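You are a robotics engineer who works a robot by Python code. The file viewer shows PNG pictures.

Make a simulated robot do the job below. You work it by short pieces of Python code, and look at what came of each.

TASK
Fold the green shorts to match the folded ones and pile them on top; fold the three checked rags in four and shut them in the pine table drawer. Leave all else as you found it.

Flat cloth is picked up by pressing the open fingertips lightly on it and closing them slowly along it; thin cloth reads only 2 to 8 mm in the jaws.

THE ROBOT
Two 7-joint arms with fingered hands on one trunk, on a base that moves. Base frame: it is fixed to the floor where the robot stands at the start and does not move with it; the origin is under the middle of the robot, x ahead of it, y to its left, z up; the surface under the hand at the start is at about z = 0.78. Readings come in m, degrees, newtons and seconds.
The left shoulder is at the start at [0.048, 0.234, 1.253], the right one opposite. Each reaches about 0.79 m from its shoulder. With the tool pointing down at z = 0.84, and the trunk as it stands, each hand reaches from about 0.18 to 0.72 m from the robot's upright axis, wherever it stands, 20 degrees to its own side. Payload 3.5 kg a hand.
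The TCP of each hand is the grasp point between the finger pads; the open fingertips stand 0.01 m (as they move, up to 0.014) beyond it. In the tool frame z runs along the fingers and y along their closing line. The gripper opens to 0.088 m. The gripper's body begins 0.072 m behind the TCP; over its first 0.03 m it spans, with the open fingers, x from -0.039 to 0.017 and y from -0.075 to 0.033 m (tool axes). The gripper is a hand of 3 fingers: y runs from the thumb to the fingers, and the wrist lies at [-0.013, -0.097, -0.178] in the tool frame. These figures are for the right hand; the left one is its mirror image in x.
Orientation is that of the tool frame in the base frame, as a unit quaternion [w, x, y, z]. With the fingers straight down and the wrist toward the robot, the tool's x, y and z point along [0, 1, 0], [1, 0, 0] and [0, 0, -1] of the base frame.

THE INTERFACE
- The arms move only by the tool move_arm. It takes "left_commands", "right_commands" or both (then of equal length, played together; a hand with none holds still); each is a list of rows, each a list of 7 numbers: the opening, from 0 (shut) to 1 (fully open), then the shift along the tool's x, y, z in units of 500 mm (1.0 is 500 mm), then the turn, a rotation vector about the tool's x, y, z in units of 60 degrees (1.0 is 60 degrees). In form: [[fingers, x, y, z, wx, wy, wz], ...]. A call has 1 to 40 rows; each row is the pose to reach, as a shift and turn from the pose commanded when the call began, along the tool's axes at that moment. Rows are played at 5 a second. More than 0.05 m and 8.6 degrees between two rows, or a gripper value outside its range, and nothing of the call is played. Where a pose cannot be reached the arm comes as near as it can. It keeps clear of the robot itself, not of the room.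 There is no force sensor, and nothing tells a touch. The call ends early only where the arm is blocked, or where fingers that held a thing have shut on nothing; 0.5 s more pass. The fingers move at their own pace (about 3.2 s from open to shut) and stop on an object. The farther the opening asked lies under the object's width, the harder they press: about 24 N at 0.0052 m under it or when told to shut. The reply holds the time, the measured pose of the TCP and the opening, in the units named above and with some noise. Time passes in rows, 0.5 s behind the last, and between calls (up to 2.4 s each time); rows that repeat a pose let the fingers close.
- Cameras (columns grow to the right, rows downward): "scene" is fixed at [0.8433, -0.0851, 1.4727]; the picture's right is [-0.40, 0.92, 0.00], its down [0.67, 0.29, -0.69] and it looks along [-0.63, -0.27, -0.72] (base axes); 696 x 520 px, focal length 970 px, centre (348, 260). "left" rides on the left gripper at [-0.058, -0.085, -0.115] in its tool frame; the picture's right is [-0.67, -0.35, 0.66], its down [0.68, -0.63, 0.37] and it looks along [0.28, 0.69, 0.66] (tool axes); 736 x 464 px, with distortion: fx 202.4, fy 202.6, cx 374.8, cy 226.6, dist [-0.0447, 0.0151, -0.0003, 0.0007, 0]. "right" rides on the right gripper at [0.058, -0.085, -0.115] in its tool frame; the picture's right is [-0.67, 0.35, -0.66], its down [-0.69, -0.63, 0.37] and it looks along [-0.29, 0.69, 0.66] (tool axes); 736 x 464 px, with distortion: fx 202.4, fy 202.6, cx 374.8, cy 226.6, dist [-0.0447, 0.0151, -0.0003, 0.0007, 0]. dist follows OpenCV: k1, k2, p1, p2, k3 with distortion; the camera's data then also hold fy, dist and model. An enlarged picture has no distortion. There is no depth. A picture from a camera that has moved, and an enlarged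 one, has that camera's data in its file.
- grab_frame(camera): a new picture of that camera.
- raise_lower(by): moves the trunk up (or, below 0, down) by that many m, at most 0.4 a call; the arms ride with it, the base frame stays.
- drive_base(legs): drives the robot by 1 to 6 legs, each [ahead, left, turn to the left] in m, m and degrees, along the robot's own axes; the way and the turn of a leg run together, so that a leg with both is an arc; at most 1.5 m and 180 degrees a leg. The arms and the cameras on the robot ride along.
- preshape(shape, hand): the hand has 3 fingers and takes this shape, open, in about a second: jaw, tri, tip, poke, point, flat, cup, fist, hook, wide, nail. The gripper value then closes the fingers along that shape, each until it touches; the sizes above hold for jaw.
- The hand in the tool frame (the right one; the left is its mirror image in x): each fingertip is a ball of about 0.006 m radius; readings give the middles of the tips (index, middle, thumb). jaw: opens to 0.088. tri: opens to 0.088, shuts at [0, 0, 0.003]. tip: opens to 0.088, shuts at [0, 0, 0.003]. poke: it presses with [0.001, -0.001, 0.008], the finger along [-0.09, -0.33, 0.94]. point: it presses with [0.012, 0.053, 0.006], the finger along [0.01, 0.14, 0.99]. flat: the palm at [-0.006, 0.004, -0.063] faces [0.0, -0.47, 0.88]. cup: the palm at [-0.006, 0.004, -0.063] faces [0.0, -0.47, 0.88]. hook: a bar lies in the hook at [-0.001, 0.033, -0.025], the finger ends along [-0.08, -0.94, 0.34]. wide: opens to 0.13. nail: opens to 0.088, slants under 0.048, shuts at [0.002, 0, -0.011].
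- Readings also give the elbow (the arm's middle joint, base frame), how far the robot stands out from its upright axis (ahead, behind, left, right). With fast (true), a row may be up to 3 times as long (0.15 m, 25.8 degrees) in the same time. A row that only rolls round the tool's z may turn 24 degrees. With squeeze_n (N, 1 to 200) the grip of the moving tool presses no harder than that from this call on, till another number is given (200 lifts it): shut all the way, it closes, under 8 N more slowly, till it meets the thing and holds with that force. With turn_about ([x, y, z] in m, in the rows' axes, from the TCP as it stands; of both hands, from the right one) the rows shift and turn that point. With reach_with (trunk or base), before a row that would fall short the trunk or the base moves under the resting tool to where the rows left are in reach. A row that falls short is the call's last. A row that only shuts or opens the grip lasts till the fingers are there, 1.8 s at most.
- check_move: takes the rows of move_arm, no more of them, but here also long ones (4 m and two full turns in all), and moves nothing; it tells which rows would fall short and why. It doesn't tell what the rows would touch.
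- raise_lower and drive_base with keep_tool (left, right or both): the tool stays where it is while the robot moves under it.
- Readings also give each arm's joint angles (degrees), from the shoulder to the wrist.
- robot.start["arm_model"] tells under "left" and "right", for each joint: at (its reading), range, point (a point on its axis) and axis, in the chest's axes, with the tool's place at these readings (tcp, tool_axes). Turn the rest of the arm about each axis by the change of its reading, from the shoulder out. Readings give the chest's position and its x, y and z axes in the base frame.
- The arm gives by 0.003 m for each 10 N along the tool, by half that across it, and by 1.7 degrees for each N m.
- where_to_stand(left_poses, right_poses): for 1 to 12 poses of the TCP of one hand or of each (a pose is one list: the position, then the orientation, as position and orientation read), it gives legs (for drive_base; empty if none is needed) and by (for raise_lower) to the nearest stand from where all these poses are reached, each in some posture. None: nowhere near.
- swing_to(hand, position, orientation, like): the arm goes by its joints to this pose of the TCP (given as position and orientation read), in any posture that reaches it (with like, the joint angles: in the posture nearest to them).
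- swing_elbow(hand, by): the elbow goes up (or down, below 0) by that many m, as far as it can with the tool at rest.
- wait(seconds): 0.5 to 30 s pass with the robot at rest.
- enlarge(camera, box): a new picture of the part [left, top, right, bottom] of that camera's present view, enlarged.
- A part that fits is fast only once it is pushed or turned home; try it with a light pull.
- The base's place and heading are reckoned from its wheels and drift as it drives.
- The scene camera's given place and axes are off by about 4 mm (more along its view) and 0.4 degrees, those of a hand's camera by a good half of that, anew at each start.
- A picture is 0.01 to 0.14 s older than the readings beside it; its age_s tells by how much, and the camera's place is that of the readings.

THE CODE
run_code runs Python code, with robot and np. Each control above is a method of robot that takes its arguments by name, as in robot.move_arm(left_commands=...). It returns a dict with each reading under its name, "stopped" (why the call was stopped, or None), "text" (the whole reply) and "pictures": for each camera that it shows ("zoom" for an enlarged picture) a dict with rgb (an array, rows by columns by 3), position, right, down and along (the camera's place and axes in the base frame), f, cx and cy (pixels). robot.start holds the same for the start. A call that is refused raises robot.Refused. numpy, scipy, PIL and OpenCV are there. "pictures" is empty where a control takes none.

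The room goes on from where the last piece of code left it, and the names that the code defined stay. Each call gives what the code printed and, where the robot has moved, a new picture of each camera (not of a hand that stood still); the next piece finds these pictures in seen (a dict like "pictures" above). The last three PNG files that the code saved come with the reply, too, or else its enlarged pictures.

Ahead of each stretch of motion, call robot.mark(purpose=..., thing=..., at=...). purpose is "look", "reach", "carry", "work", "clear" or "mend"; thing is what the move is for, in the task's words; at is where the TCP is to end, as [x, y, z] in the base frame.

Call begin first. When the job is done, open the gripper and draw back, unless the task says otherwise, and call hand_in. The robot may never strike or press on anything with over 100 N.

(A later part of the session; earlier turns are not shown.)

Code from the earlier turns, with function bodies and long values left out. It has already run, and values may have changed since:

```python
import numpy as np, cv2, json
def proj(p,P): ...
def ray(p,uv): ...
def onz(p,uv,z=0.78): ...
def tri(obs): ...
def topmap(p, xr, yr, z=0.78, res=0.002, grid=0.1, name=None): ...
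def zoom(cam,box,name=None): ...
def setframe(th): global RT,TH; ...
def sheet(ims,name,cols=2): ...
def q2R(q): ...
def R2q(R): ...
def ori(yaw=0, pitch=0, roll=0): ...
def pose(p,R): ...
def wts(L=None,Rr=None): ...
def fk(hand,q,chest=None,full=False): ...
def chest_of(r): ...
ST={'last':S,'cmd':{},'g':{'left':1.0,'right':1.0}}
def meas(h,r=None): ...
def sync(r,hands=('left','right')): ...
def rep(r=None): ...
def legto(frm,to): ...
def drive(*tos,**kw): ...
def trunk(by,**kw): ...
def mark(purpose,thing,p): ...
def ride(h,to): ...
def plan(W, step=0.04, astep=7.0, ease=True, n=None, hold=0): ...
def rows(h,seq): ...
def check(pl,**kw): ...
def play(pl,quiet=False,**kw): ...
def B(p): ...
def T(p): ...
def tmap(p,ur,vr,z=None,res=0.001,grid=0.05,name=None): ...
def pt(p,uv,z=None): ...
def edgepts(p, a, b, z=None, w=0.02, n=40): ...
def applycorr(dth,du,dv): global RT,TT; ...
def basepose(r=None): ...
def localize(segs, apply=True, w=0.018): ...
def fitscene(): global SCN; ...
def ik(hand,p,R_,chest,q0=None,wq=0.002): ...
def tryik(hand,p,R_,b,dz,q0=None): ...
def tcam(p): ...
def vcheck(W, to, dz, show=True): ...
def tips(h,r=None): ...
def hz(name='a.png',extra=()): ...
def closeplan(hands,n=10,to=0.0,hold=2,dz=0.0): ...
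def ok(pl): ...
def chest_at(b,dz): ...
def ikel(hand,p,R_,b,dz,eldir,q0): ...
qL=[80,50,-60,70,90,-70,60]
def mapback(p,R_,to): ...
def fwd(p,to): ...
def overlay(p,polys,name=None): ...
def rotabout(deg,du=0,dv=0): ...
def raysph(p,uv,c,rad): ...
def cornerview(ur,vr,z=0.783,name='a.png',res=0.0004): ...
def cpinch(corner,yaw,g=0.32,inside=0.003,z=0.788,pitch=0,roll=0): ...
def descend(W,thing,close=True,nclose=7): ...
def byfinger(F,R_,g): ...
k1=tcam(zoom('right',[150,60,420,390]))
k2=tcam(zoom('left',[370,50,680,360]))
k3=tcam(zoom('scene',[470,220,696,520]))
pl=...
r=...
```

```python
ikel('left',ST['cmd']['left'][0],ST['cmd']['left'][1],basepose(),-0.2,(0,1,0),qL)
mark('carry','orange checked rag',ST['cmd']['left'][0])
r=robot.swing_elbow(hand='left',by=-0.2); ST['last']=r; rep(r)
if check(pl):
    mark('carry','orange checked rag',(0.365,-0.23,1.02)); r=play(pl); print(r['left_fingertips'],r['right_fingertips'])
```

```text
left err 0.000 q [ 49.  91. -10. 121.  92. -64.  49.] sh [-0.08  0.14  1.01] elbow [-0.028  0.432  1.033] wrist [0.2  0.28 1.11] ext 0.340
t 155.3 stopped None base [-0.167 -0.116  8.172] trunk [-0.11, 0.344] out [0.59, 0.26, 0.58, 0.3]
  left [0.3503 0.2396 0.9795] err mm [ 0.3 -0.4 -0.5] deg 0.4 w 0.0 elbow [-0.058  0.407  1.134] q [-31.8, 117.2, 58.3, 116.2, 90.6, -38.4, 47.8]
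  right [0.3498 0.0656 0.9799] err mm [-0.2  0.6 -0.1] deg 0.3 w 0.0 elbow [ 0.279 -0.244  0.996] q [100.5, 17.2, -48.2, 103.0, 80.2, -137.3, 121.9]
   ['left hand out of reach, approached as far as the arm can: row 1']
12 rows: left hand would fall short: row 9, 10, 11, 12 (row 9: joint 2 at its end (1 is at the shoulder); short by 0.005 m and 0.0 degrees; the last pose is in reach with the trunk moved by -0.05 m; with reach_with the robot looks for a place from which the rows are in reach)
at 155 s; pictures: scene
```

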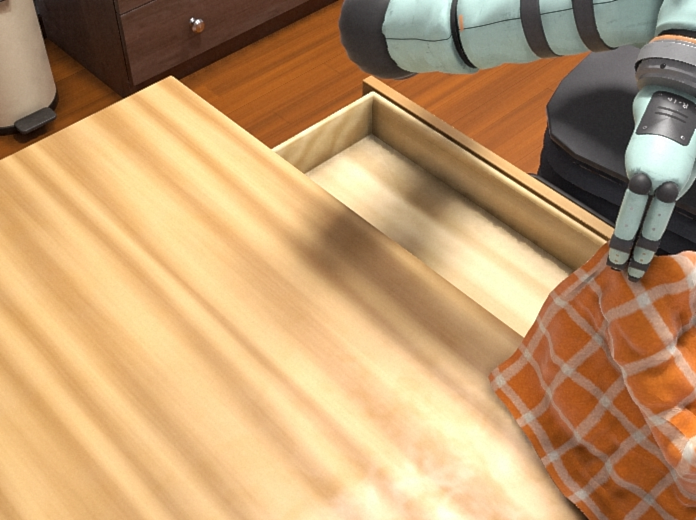

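```python
r=ST['last']; chT=(T(r['chest position']),RT.T@np.array(r['chest axes']).T); q0=np.array(r['left_joint angles'])
for tgt,Rt in (((0.35,0.24,0.98),ori(-12,20)),((0.36,0.22,0.99),ori(-12,15)),((0.38,0.20,0.99),ori(-12,10))):
  for el in ((0,1,0),(0,1,0.3),(0,1,-0.4)):
    q1=ikel('left',np.array(tgt),Rt,basepose(),-0.2,el,[60,80,-20,115,92,-64,49])
    Ps=np.array([fk('left',q0+(q1-q0)*t,chT)[0] for t in np.linspace(0,1,21)]); E=np.array([fk('left',q0+(q1-q0)*t,chT,True)[2][3] for t in np.linspace(0,1,21)])
    print('   tcp range',Ps.min(0).round(3),Ps.max(0).round(3),'hand gap',np.linalg.norm(Ps-ST['cmd']['right'][0],axis=1).max().round(3),'elbow v max',E[:,1].max().round(3))
```

```text
left err 0.000 q [ 49.  91. -10. 121.  92. -64.  49.] sh [-0.08  0.14  1.01] elbow [-0.028  0.432  1.033] wrist [0.2  0.28 1.11] ext 0.340
   tcp range [0.329 0.242 0.976] [0.349 0.305 0.994] hand gap 0.241 elbow v max 0.439
left err 0.000 q [120. 105. -94. 124.  87. -41.  49.] sh [-0.07  0.13  1.03] elbow [-0.05   0.418  1.123] wrist [0.2  0.28 1.11] ext 0.329
   tcp range [0.34  0.242 0.974] [0.349 0.297 0.986] hand gap 0.232 elbow v max 0.427
left err 0.000 q [ 47.  72.   3. 121.  93. -86.  50.] sh [-0.09  0.14  1.01] elbow [0.008 0.417 0.952] wrist [0.2  0.28 1.11] ext 0.341
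   tcp range [0.314 0.242 0.973] [0.349 0.338 1.001] hand gap 0.275 elbow v max 0.442
left err 0.000 q [ 69.  89. -27. 118.  97. -72.  53.] sh [-0.08  0.13  1.02] elbow [0.005 0.423 1.051] wrist [0.23 0.26 1.14] ext 0.352
   tcp range [0.331 0.226 0.982] [0.359 0.312 0.997] hand gap 0.248 elbow v max 0.438
left err 0.000 q [120.  99. -89. 120.  95. -51.  51.] sh [-0.07  0.13  1.03] elbow [-0.019  0.411  1.13 ] wrist [0.23 0.26 1.14] ext 0.344
   tcp range [0.34  0.226 0.978] [0.359 0.3   0.989] hand gap 0.235 elbow v max 0.429
left err 0.000 q [ 59.  72.  -6. 117.  97. -94.  56.] sh [-0.08  0.13  1.02] elbow [0.04  0.409 0.974] wrist [0.23 0.26 1.14] ext 0.354
   tcp range [0.317 0.226 0.978] [0.359 0.341 1.003] hand gap 0.278 elbow v max 0.442
left err 0.000 q [ 86.  85. -43. 113. 101. -77.  56.] sh [-0.08  0.13  1.02] elbow [0.042 0.408 1.067] wrist [0.26 0.24 1.15] ext 0.373
   tcp range [0.334 0.206 0.976] [0.379 0.325 0.996] hand gap 0.26 elbow v max 0.438
left err 0.000 q [122.  91. -89. 114. 101. -58.  52.] sh [-0.08  0.13  1.03] elbow [0.02  0.398 1.138] wrist [0.26 0.24 1.15] ext 0.370
   tcp range [0.341 0.206 0.97 ] [0.379 0.311 0.99 ] hand gap 0.246 elbow v max 0.433
left err 0.000 q [ 70.  70. -18. 112. 100. -99.  59.] sh [-0.08  0.13  1.02] elbow [0.074 0.394 0.992] wrist [0.26 0.24 1.15] ext 0.377
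   tcp range [0.322 0.206 0.971] [0.379 0.353 1.002] hand gap 0.289 elbow v max 0.442
at 155 s; pictures: none, as the robot has not moved
```

```python
for z,u,vl,yl,pi in ((1.005,0.365,0.0,-10,12),(1.01,0.375,0.02,-10,20),(1.01,0.375,0.02,-30,20),(1.01,0.375,0.02,5,25),(1.01,0.39,0.04,-10,25),(1.0,0.365,0.04,-10,30)):
    W_={'left':[((u,0.13,z),ori(yl,pi)),((u,vl,z),ori(yl,pi)),((u+0.02,vl,0.97),ori(yl,pi*0.8)),((u+0.11,vl,0.87),ori(yl,0)),((u+0.2,vl,0.80),ori(yl,-10))]}
    print(z,u,vl,yl,pi,ok(plan(W_,step=0.03)))
```

```text
1.005 0.365 0.0 -10 12 ['left hand would fall short: row 6, 7, 8, 9, 10, 11, 12, 13, 14, 15, 16, 17, 18, 19, 20 (row 6: the arm would meet the other arm; short by 0.026 m and ']
1.01 0.375 0.02 -10 20 ['left hand would fall short: row 6, 7, 8, 9, 10, 11, 12, 13, 14, 15, 16, 17, 18, 19 (row 6: the arm would meet the other arm; short by 0.03 m and 0.0 d']
1.01 0.375 0.02 -30 20 ['left hand would fall short: row 7, 8, 9, 10, 11, 12, 13, 14, 15, 16, 17, 18, 19 (row 7: the arm would meet the other arm; short by 0.015 m and 0.0 deg']
1.01 0.375 0.02 5 25 ['left hand would fall short: row 5, 6, 7, 8, 9, 10, 11, 12, 13, 14, 15, 16, 17, 18, 19 (row 5: the arm would meet the other arm; short by 0.021 m and 1']
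1.01 0.39 0.04 -10 25 ['left hand would fall short: row 6, 7, 8, 9, 10, 11, 12, 13, 14, 15, 16, 17, 18, 19 (row 6: the arm would meet the other arm; short by 0.012 m and 0.0 ']
1.0 0.365 0.04 -10 30 ['left hand would fall short: row 6, 7, 8, 9, 10, 11, 12, 13, 14, 15, 16, 17, 18 (row 6: the arm would meet the other arm; short by 0.014 m and 0.0 degr']
at 155 s; pictures: scene
```

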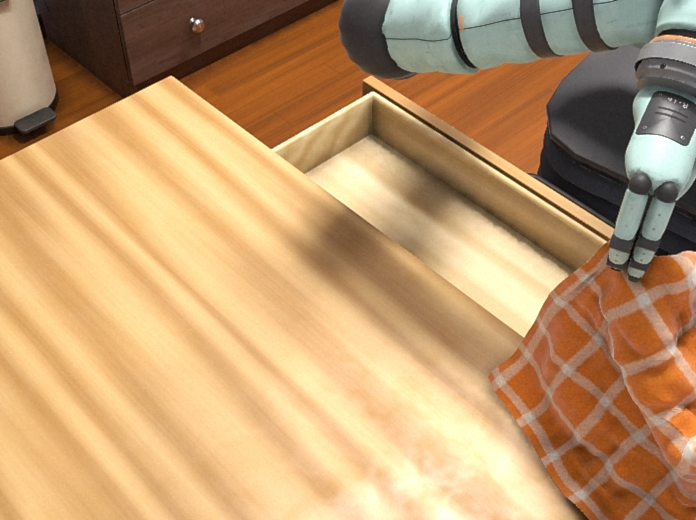

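```python
for z,u,vl,yl,pi in ((1.005,0.365,0.0,-10,12),(1.01,0.375,0.02,-10,20),(1.01,0.375,0.02,-30,20),(1.01,0.375,0.02,5,25),(1.01,0.39,0.04,-10,25),(1.0,0.365,0.04,-10,30)):
    wp=[(u,0.13,z,pi),(u,vl,z,pi),(u+0.02,vl,0.97,pi*0.8),(u+0.11,vl,0.87,0),(u+0.2,vl,0.80,-10)]
    W_={'left':[((a,b_,c),ori(yl,d)) for a,b_,c,d in wp],'right':[((a,b_-0.225,c),ori(14,d)) for a,b_,c,d in wp]}
    print(z,u,vl,yl,pi,ok(plan(W_,step=0.03)))
```

```text
1.005 0.365 0.0 -10 12 ['left hand would fall short: row 9, 10, 11, 12, 13, 14, 15, 16, 17, 18, 19, 20, 21 (row 9: joint 2 at its end (1 is at the shoulder); short by 0.033 m ']
1.01 0.375 0.02 -10 20 ['left hand would fall short: row 9, 10, 11, 12, 13, 14, 15, 16, 17, 18, 19, 20, 21 (row 9: joint 2 at its end (1 is at the shoulder); short by 0.012 m ']
1.01 0.375 0.02 -30 20 ['left hand would fall short: row 11, 12, 13, 14, 15, 16, 17, 18, 19, 20, 21 (row 11: joint 2 at its end (1 is at the shoulder); short by 0.015 m and 1.']
1.01 0.375 0.02 5 25 ['left hand would fall short: row 8, 9, 10, 11, 12, 13, 14, 15, 16, 17, 18, 19, 20, 21 (row 8: joint 2 at its end (1 is at the shoulder); short by 0.012']
1.01 0.39 0.04 -10 25 ['left hand would fall short: row 9, 10, 11, 12, 13, 14, 15, 16, 17, 18, 19, 20 (row 9: joint 2 at its end (1 is at the shoulder); short by 0.007 m and ']
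1.0 0.365 0.04 -10 30 ['left hand would fall short: row 11, 12, 13, 14, 15, 16, 17, 18, 19, 20 (row 11: joint 2 at its end (1 is at the shoulder); short by 0.032 m and 5.0 de']
at 155 s; pictures: scene
```

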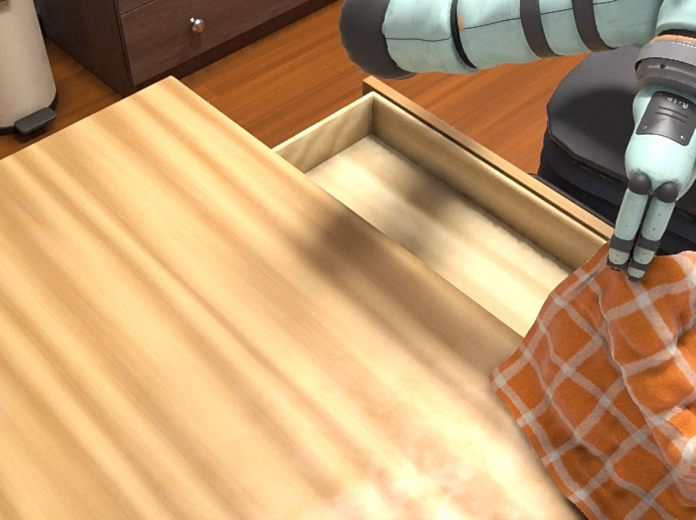

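```python
pl=plan({'right':[((0.352,0.092,0.99),ori(24,16))]},step=0.015)
q1=ikel('left',np.array((0.355,0.238,0.99)),ori(-14,17),basepose(),-0.2,(0,1,0.25),[110,100,-85,120,92,-50,49])
if check(pl):
    mark('mend','orange checked rag',(0.355,0.238,0.99)); r=play(pl,quiet=True)
    ps=pose((0.355,0.238,0.99),ori(-14,17))
    r=robot.swing_to(hand='left',position=ps[:3],orientation=ps[3:],like=[float(x) for x in q1]); sync(r,('left',)); rep(r); print(r['left_fingertips'],r['right_fingertips'])
```

```text
left err 0.000 q [ 92. 102. -59. 119.  99. -51.  43.] sh [-0.08  0.13  1.02] elbow [-0.034  0.421  1.106] wrist [0.22 0.29 1.13] ext 0.348
4 rows: every row is in reach
Traceback (most recent call last):
  File "code81", line 7, in <module>
    r=robot.swing_to(hand='left',position=ps[:3],orientation=ps[3:],like=[float(x) for x in q1]); sync(r,('left',)); rep(r); print(r['left_fingertips'],r['right_fingertips'])
Refused: it found no way there; nothing moved
at 157 s; pictures: scene, right
```

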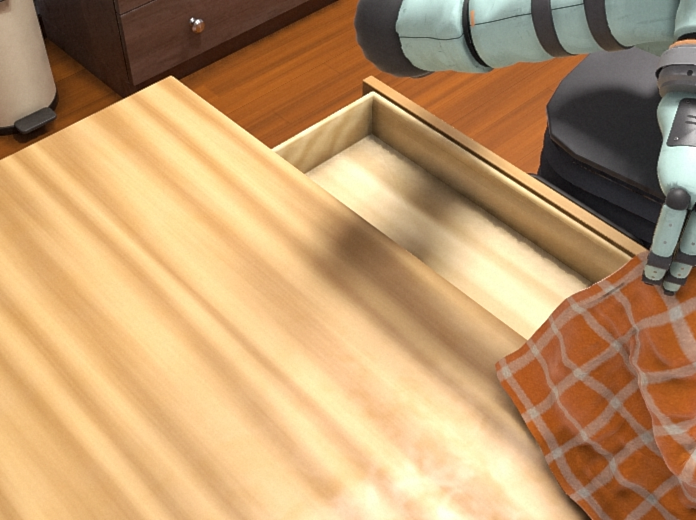

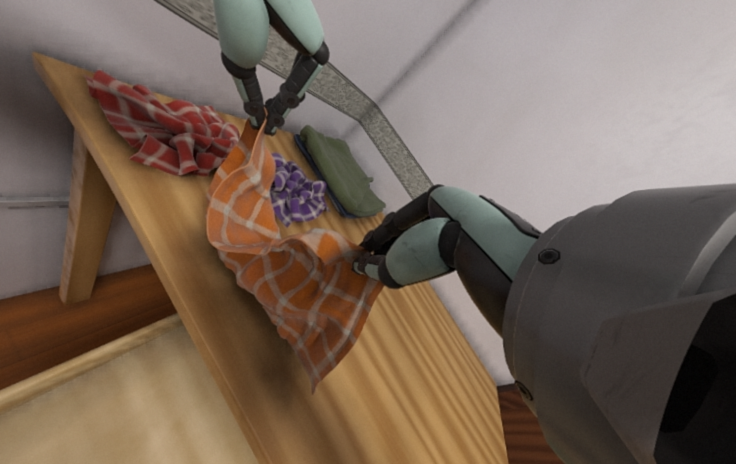

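```python
r=ST['last']; q0=np.array(r['left_joint angles']); done=False
for tgt,Rt,el in (((0.35,0.255,0.99),ori(-28,15),(0,1,0.2)),((0.35,0.255,0.99),ori(-28,15),(0,1,-0.05)),((0.34,0.265,0.99),ori(-35,10),(0,1,0.1))):
    q1=ikel('left',np.array(tgt),Rt,basepose(),-0.2,el,[70,95,-40,120,92,-55,40])
    Ps=np.array([fk('left',q0+(q1-q0)*t,chT)[0] for t in np.linspace(0,1,21)]); gap=np.linalg.norm(Ps-ST['cmd']['right'][0],axis=1).max(); print('gap',gap)
    if gap>0.235: continue
    ps=pose(tgt,Rt)
    try:
        r=robot.swing_to(hand='left',position=ps[:3],orientation=ps[3:],like=[float(x) for x in q1]); sync(r,('left',)); rep(r); print(r['left_fingertips'],r['right_fingertips']); done=True; break
    except robot.Refused as e: print(e)
```

```text
left err 0.000 q [ 73. 100. -40. 109. 124. -54.  10.] sh [-0.08  0.13  1.02] elbow [-0.034  0.425  1.088] wrist [0.23 0.33 1.14] ext 0.387
gap 0.2168479328675098
t 159.9 stopped None base [-0.167 -0.116  8.172] trunk [-0.11, 0.344] out [0.6, 0.26, 0.59, 0.3]
  left [0.3506 0.2553 0.99  ] err mm [0. 0. 0.] deg 0.0 w 0.0 elbow [-0.036  0.427  1.084] q [71.3, 99.2, -36.4, 109.5, 122.6, -55.6, 12.0]
  right [0.3522 0.0923 0.99  ] err mm [0.2 0.3 0. ] deg 0.3 w 0.0 elbow [ 0.275 -0.229  1.004] q [102.2, 14.5, -46.4, 96.7, 76.6, -128.2, 109.8]
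[[-0.0041, 0.0009, 0.0026], [0.0087, -0.0021, 0.0028], [0.001, -0.0035, 0.0028]] [[0.0062, 0.006, 0.004], [-0.008, 0.0029, 0.0031], [0.0021, -0.0046, 0.0017]]
at 160 s; pictures: scene, left
```

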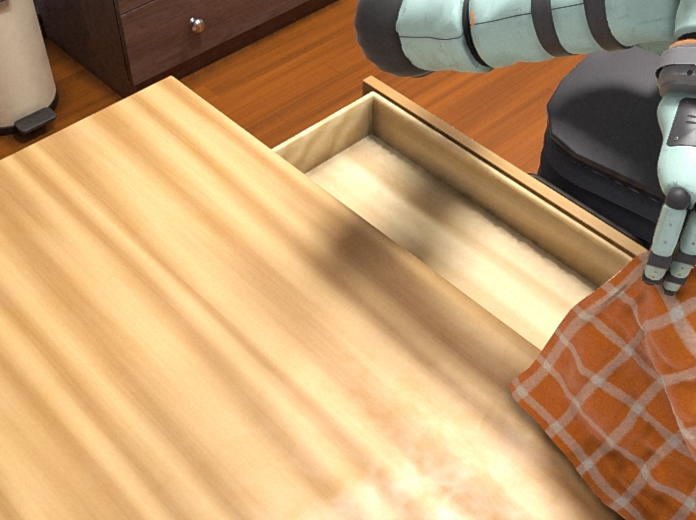

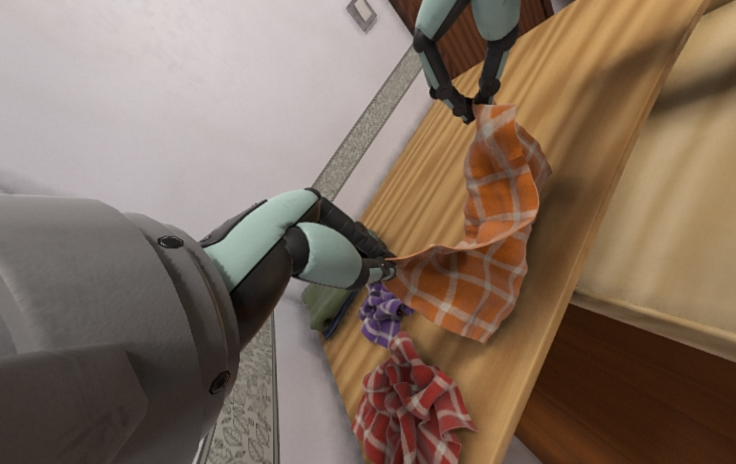

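```python
pl=plan({'left':[((0.365,0.14,1.015),ori(-18,14)),((0.365,0.0,1.015),ori(-10,12))],'right':[((0.365,-0.06,1.015),ori(18,14)),((0.365,-0.225,1.015),ori(14,12))]},step=0.03)
if check(pl):
    mark('carry','orange checked rag',(0.365,-0.225,1.015)); r=play(pl); print(r['left_fingertips'],r['right_fingertips'])
    k1=tcam(zoom('right',[100,0,420,400])); k2=tcam(zoom('left',[370,0,700,400])); k3=tcam(zoom('scene',[200,60,696,500]))
    sheet([k1['rgb'],k2['rgb'],k3['rgb']],'a.png')
```

```text
13 rows: every row is in reach
t 163.9 stopped None base [-0.167 -0.116  8.172] trunk [-0.11, 0.344] out [0.57, 0.26, 0.43, 0.52]
  left [ 3.6360e-01 -6.0000e-04  1.0145e+00] err mm [-1.4 -0.6 -0.5] deg 0.4 w 0.0 elbow [0.157 0.306 1.107] q [112.0, 57.9, -59.6, 118.0, 95.5, -99.0, 99.0]
  right [ 0.3659 -0.225   1.0143] err mm [ 0.9  0.  -0.7] deg 0.6 w 0.0 elbow [ 0.237 -0.504  1.002] q [79.4, 63.7, -17.8, 131.2, 111.8, -134.7, 109.5]
   ["left joints allow a turn about the tool's z of: [120.0, -100.0]", "right joints allow a turn about the tool's z of: [40.0, -110.0]"]
[[-0.0041, 0.0009, 0.0026], [0.0088, -0.0038, 0.0037], [-0.0005, -0.0035, 0.0033]] [[0.0062, 0.006, 0.004], [-0.008, 0.0029, 0.0031], [0.0021, -0.0046, 0.0017]]
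at 164 s; pictures: scene, right, left, a.png
```

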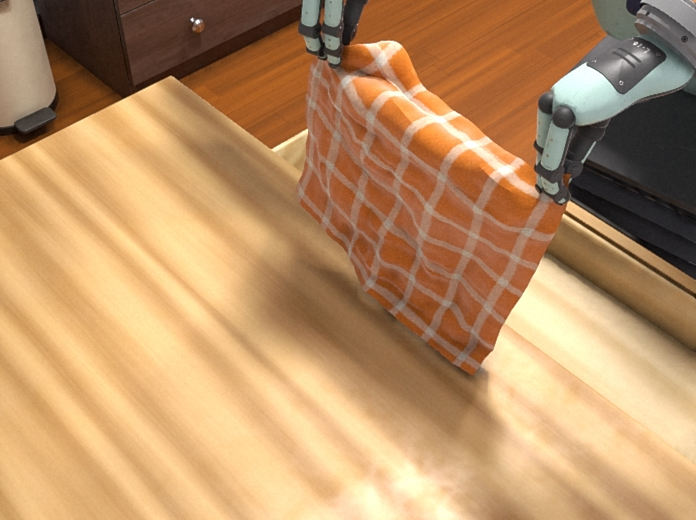

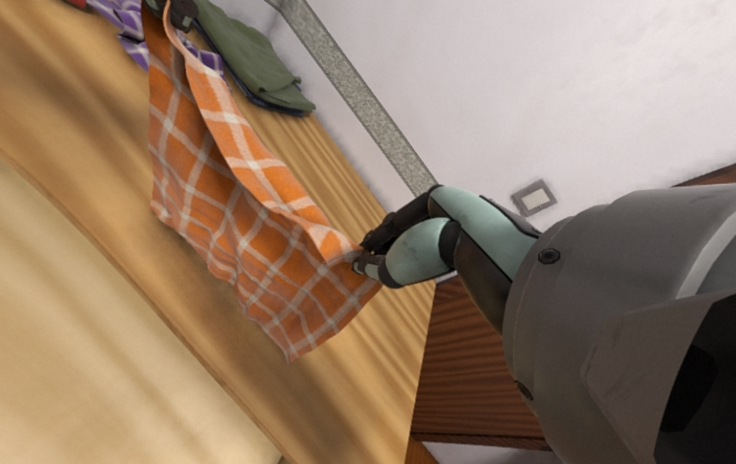

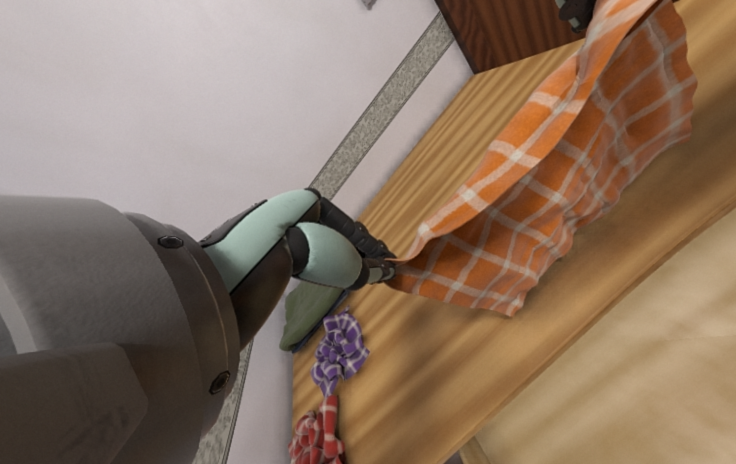

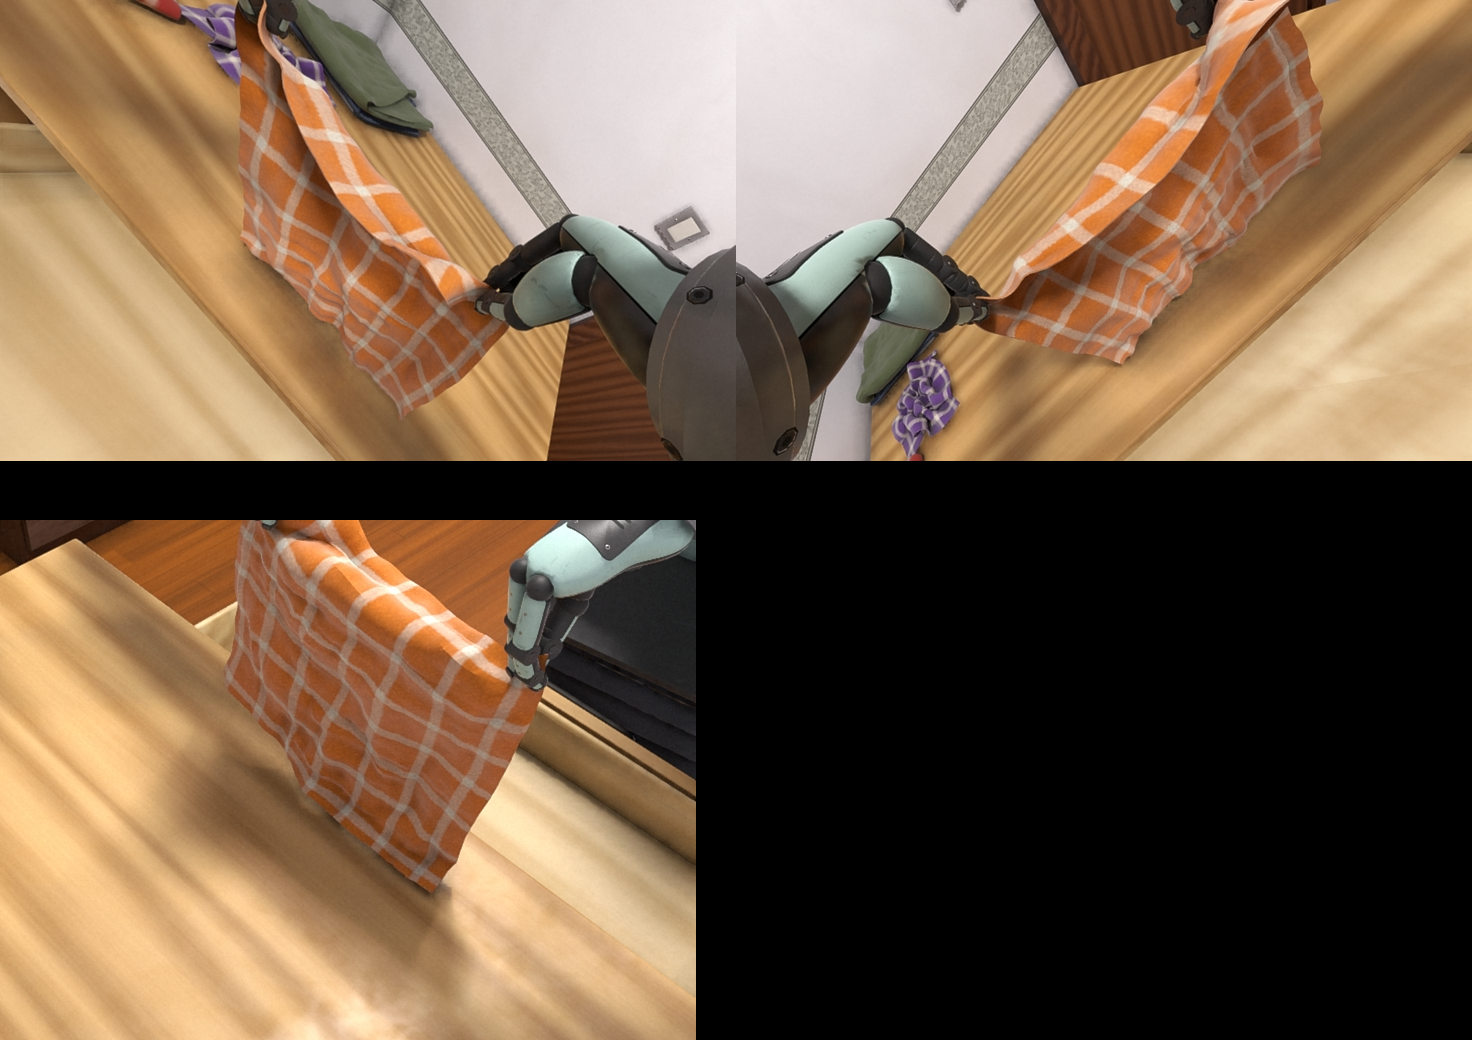

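```python
sc_,lf,rg=[tcam(seen[k]) for k in ('scene','left','right')]
print('BL',tri([(sc_,(476,376)),(lf,(513,317)),(rg,(151,207))]))
print('BR',tri([(sc_,(298,193)),(rg,(289,363)),(lf,(690,135))]))
print(proj(sc_,tips('left')).round(0).tolist(),proj(sc_,tips('right')).round(0).tolist())
```

```text
BL (array([ 0.37163095, -0.0232511 ,  0.78245626]), [0.00653094759038545, 0.005005887042887736, 0.006483037125582501])
BR (array([ 0.36103459, -0.28386648,  0.81964072]), [0.003470921702324212, 0.0035430967657483882, 0.0024295297660406902])
[[543.0, 189.0], [560.0, 200.0], [551.0, 192.0]] [[331.0, 62.0], [319.0, 55.0], [334.0, 54.0]]
at 164 s; pictures: none, as the robot has not moved
```

```python
pl=plan({'left':[((0.372,0.006,1.018),ori(-10,10)),((0.445,0.006,0.962),ori(-10,4)),((0.530,0.006,0.885),ori(-10,0))],
         'right':[((0.372,-0.230,0.986),ori(14,10)),((0.445,-0.231,0.930),ori(14,4)),((0.525,-0.231,0.856),ori(14,0))]},step=0.018)
if check(pl):
    mark('work','orange checked rag',(0.525,-0.231,0.856)); r=play(pl); print(r['left_fingertips'],r['right_fingertips'])
    def ragview(ur=(0.28,0.68),vr=(-0.36,0.12),z=0.781,name='a.png',res=0.0007):
        a=tcam(zoom('left',[340,0,736,464])); b=tcam(zoom('right',[0,0,410,464])); c=tcam(robot.grab_frame(camera='scene')['pictures']['scene'])
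        sheet([tmap(q,ur,vr,z=z,res=res) for q in (a,b,c)],name); return a,b,c
    ragview();
```

```text
15 rows: every row is in reach
t 167.4 stopped None base [-0.167 -0.116  8.172] trunk [-0.11, 0.344] out [0.75, 0.26, 0.35, 0.44]
  left [0.529  0.0047 0.8841] err mm [-1.  -1.3 -0.9] deg 0.2 w 0.0 elbow [0.213 0.218 1.024] q [101.7, 34.7, -61.9, 68.2, 85.8, -81.6, 61.6]
  right [ 0.5267 -0.2296  0.8551] err mm [ 1.7  1.4 -0.9] deg 0.5 w 0.0 elbow [ 0.244 -0.425  0.885] q [66.6, 39.4, -15.1, 92.4, 73.2, -112.4, 62.1]
   ["left joints allow a turn about the tool's z of: [60.0, -70.0]", "right joints allow a turn about the tool's z of: [60.0, -100.0]"]
[[-0.0041, 0.0009, 0.0026], [0.0093, -0.0015, 0.0026], [-0.0005, -0.0035, 0.0033]] [[0.0062, 0.006, 0.004], [-0.008, 0.0029, 0.0031], [0.0021, -0.0046, 0.0017]]
at 167 s; pictures: scene, right, left, a.png
```

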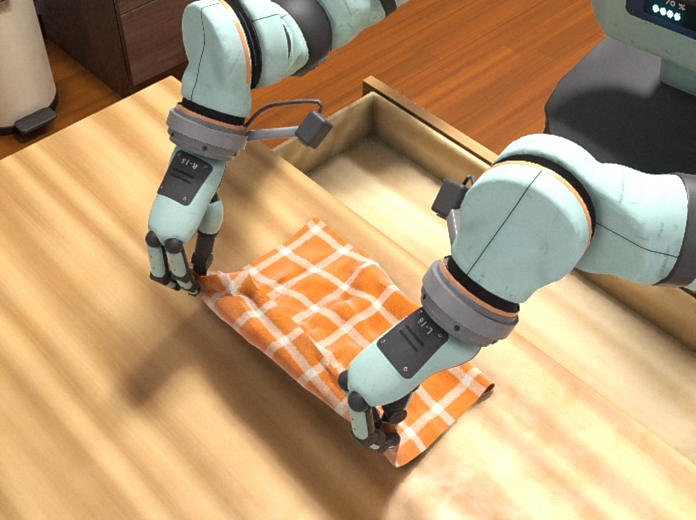

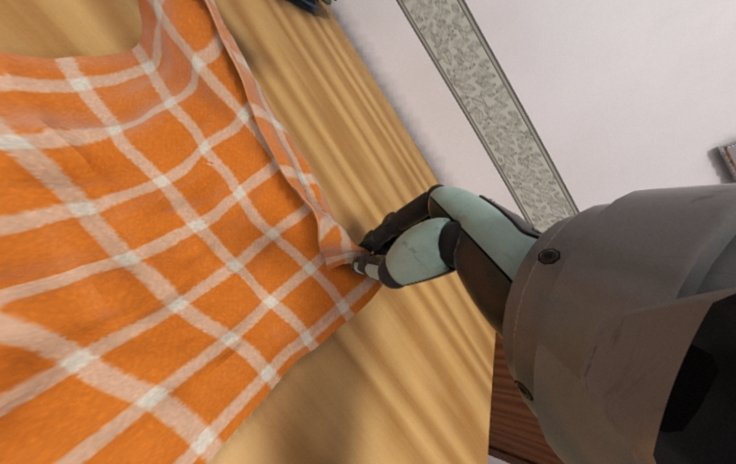

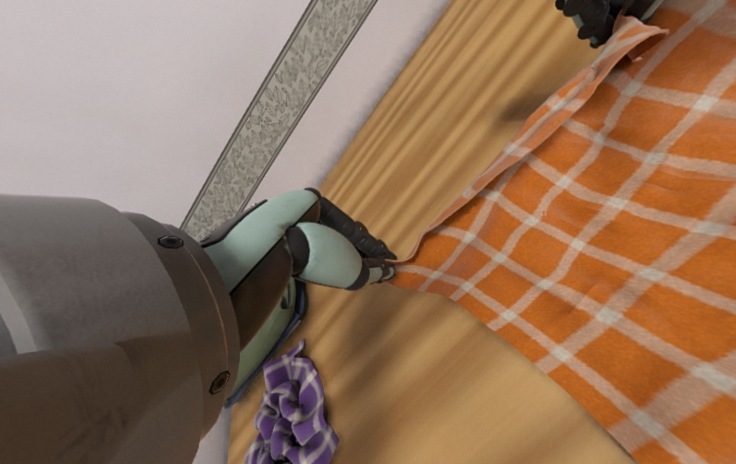

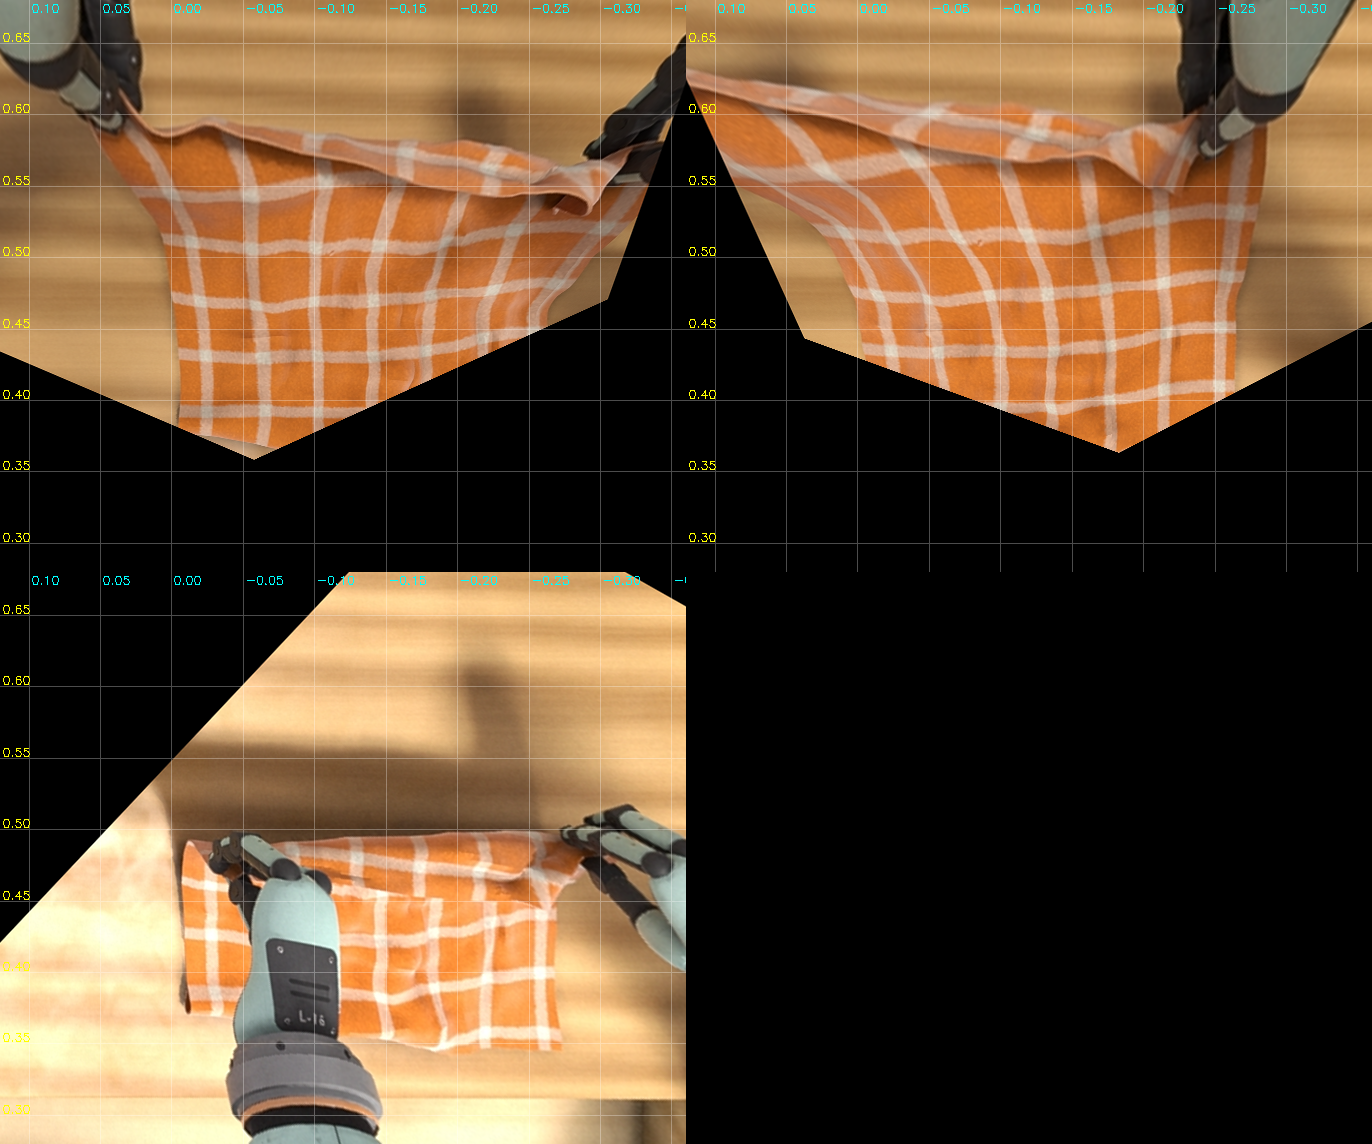

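```python
sheet([zoom('scene',[400,330,520,470])['rgb'],zoom('scene',[180,200,440,380])['rgb']],'a.png')
```

```text
at 167 s; pictures: a.png
```

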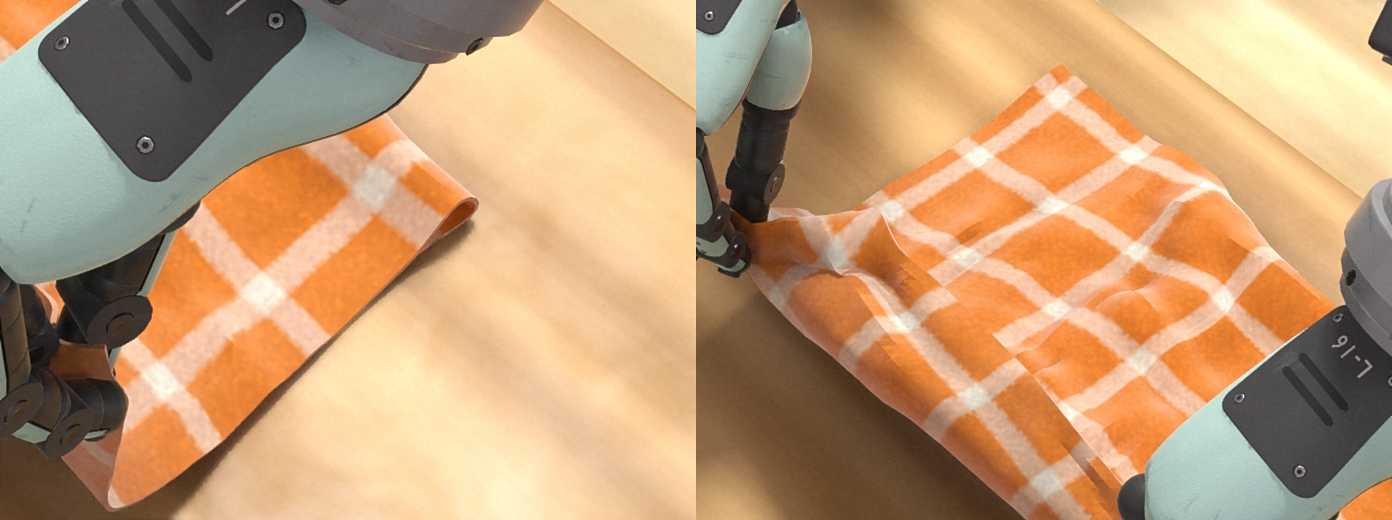

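```python
def two(wp,vl,vr,dz=0.0,yl=-10,yr=14,du=0.0):
    return {'left':[((u,vl,z),ori(yl,pi)) for u,z,pi in wp],'right':[((u+du,vr,z+dz),ori(yr,pi)) for u,z,pi in wp]}
pl=plan(two([(0.45,0.99,5),(0.345,1.06,10)],0.006,-0.231,-0.033),step=0.03)
if check(pl):
    mark('mend','orange checked rag',pl['right'][-1][0]); r=play(pl); print(r['left_fingertips'],r['right_fingertips'])
    k1=tcam(zoom('right',[100,0,420,400])); k2=tcam(zoom('left',[370,0,700,400])); k3=tcam(zoom('scene',[260,0,696,400]))
    sheet([k1['rgb'],k2['rgb'],k3['rgb']],'a.png')
```

```text
11 rows: every row is in reach
t 170.1 stopped None base [-0.167 -0.116  8.172] trunk [-0.11, 0.344] out [0.56, 0.26, 0.44, 0.52]
  left [0.3436 0.0055 1.0592] err mm [-1.4 -0.5 -0.8] deg 0.2 w 0.0 elbow [0.145 0.306 1.138] q [118.5, 60.0, -58.1, 115.9, 107.1, -103.4, 98.6]
  right [ 0.346  -0.2307  1.0256] err mm [ 1.   0.3 -1.4] deg 0.1 w 0.0 elbow [ 0.231 -0.513  1.027] q [83.7, 67.6, -19.3, 132.1, 120.2, -136.2, 114.2]
   ["left joints allow a turn about the tool's z of: [110.0, -90.0]", "right joints allow a turn about the tool's z of: [40.0, -100.0]"]
[[-0.0041, 0.0009, 0.0026], [0.0093, -0.0015, 0.0026], [-0.0005, -0.0035, 0.0033]] [[0.0062, 0.006, 0.004], [-0.008, 0.0029, 0.0031], [0.0021, -0.0046, 0.0017]]
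at 170 s; pictures: scene, right, left, a.png
```

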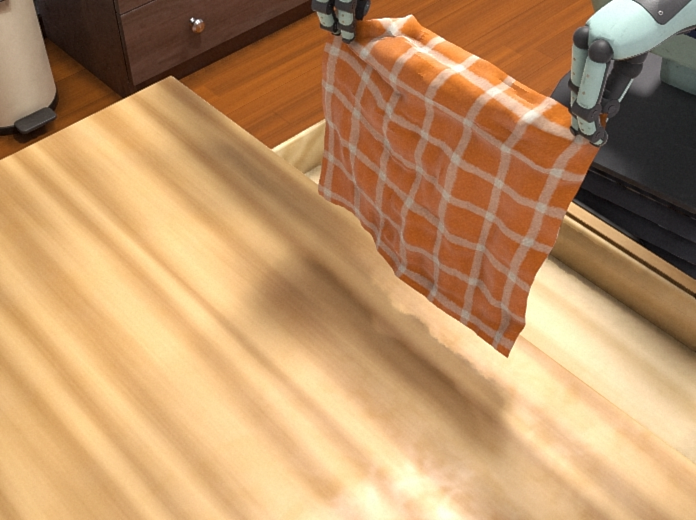

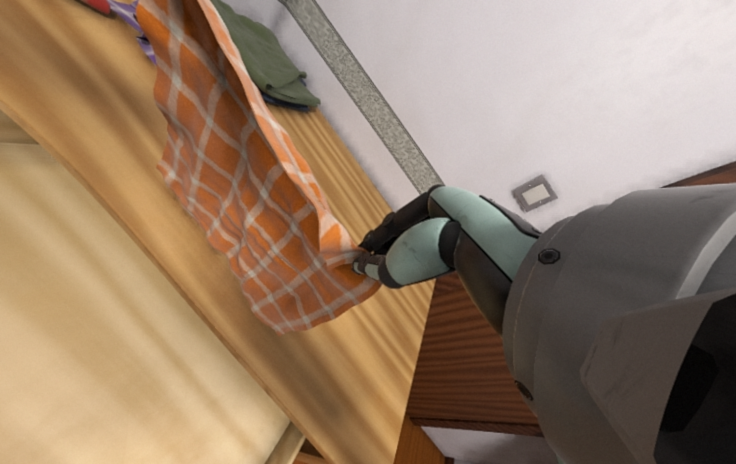

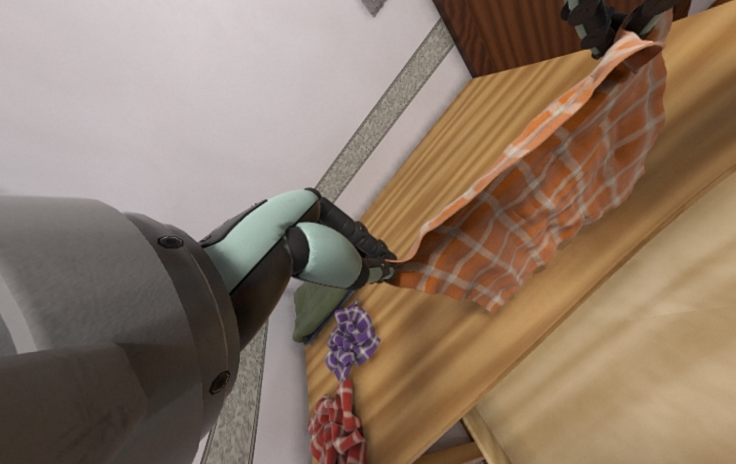

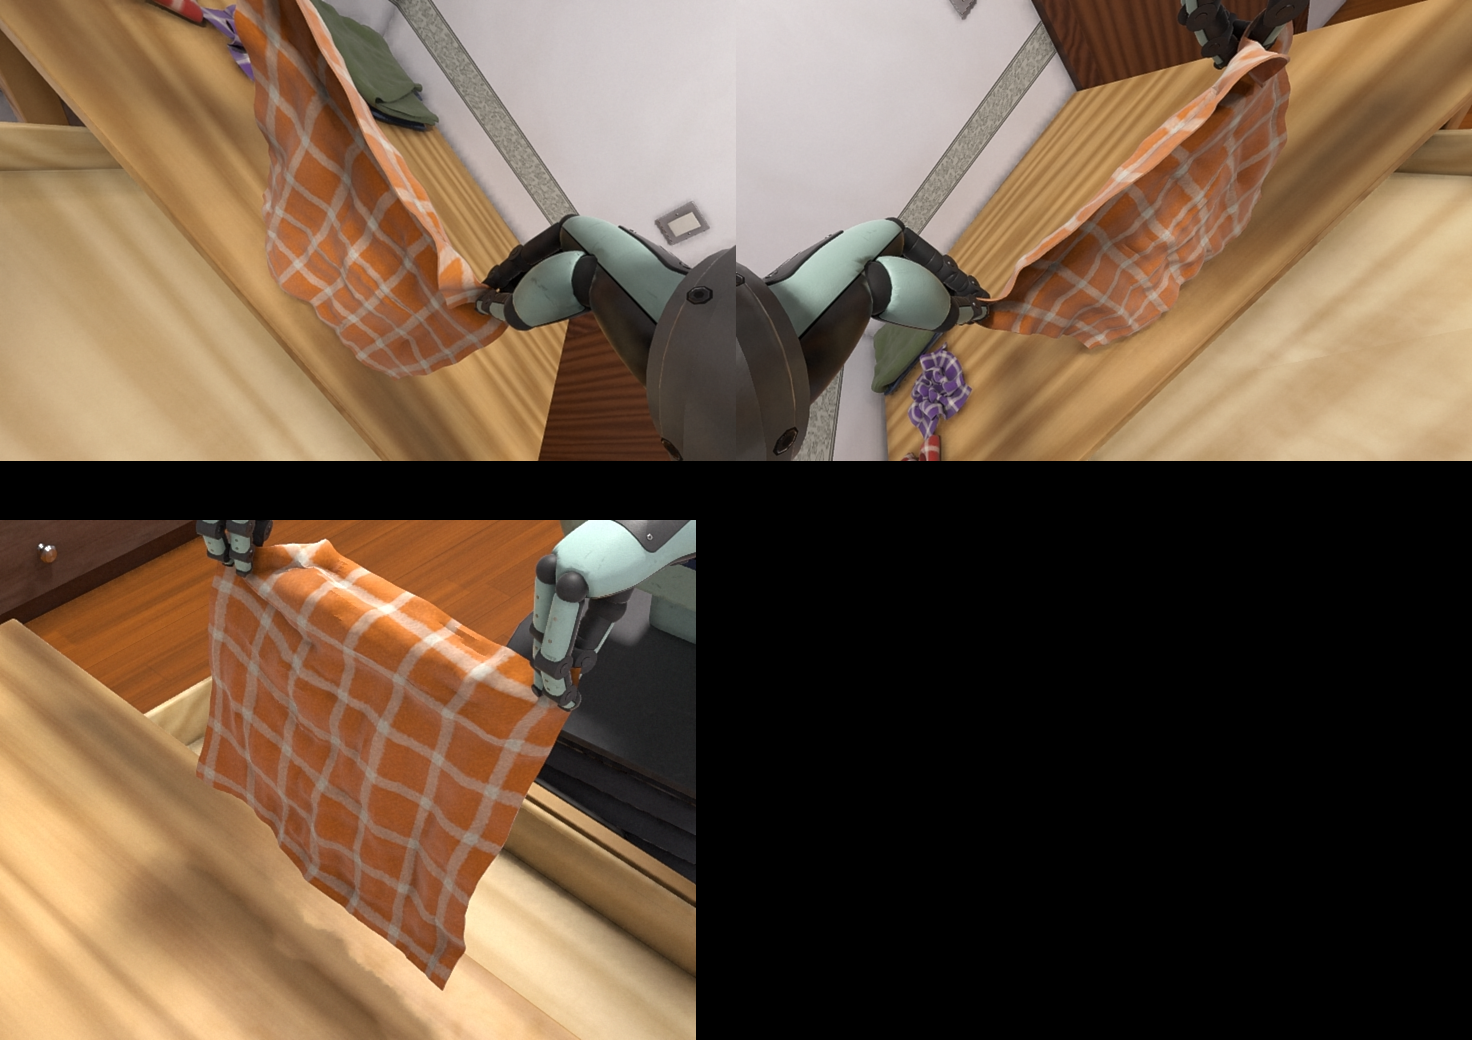

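```python
pl=plan(two([(0.292,1.04,0),(0.290,0.985,0),(0.37,0.975,0),(0.46,0.94,0),(0.552,0.885,0)],0.006,-0.231,-0.032),step=0.018)
if check(pl):
    mark('mend','orange checked rag',pl['right'][-1][0]); r=play(pl); print(r['left_fingertips'],r['right_fingertips'])
    ragview();
```

```text
24 rows: every row is in reach
t 178.3 stopped None base [-0.167 -0.116  8.172] trunk [-0.11, 0.344] out [0.77, 0.26, 0.32, 0.43]
  left [0.5511 0.0048 0.8846] err mm [-0.9 -1.2 -0.4] deg 0.1 w 0.0 elbow [0.218 0.196 1.027] q [103.4, 30.8, -61.8, 58.7, 86.2, -79.1, 55.4]
  right [ 0.5538 -0.2295  0.8525] err mm [ 1.8  1.5 -0.5] deg 0.3 w 0.0 elbow [ 0.253 -0.41   0.892] q [69.6, 37.5, -14.8, 84.4, 69.6, -108.0, 56.4]
   ["left joints allow a turn about the tool's z of: [40.0, -60.0]", "right joints allow a turn about the tool's z of: [100.0, -80.0]"]
[[-0.0053, 0.0022, 0.0026], [0.0093, -0.0015, 0.0026], [-0.0005, -0.0035, 0.0033]] [[0.0062, 0.006, 0.004], [-0.008, 0.0029, 0.0031], [0.0021, -0.0046, 0.0017]]
at 178 s; pictures: scene, right, left, a.png
```

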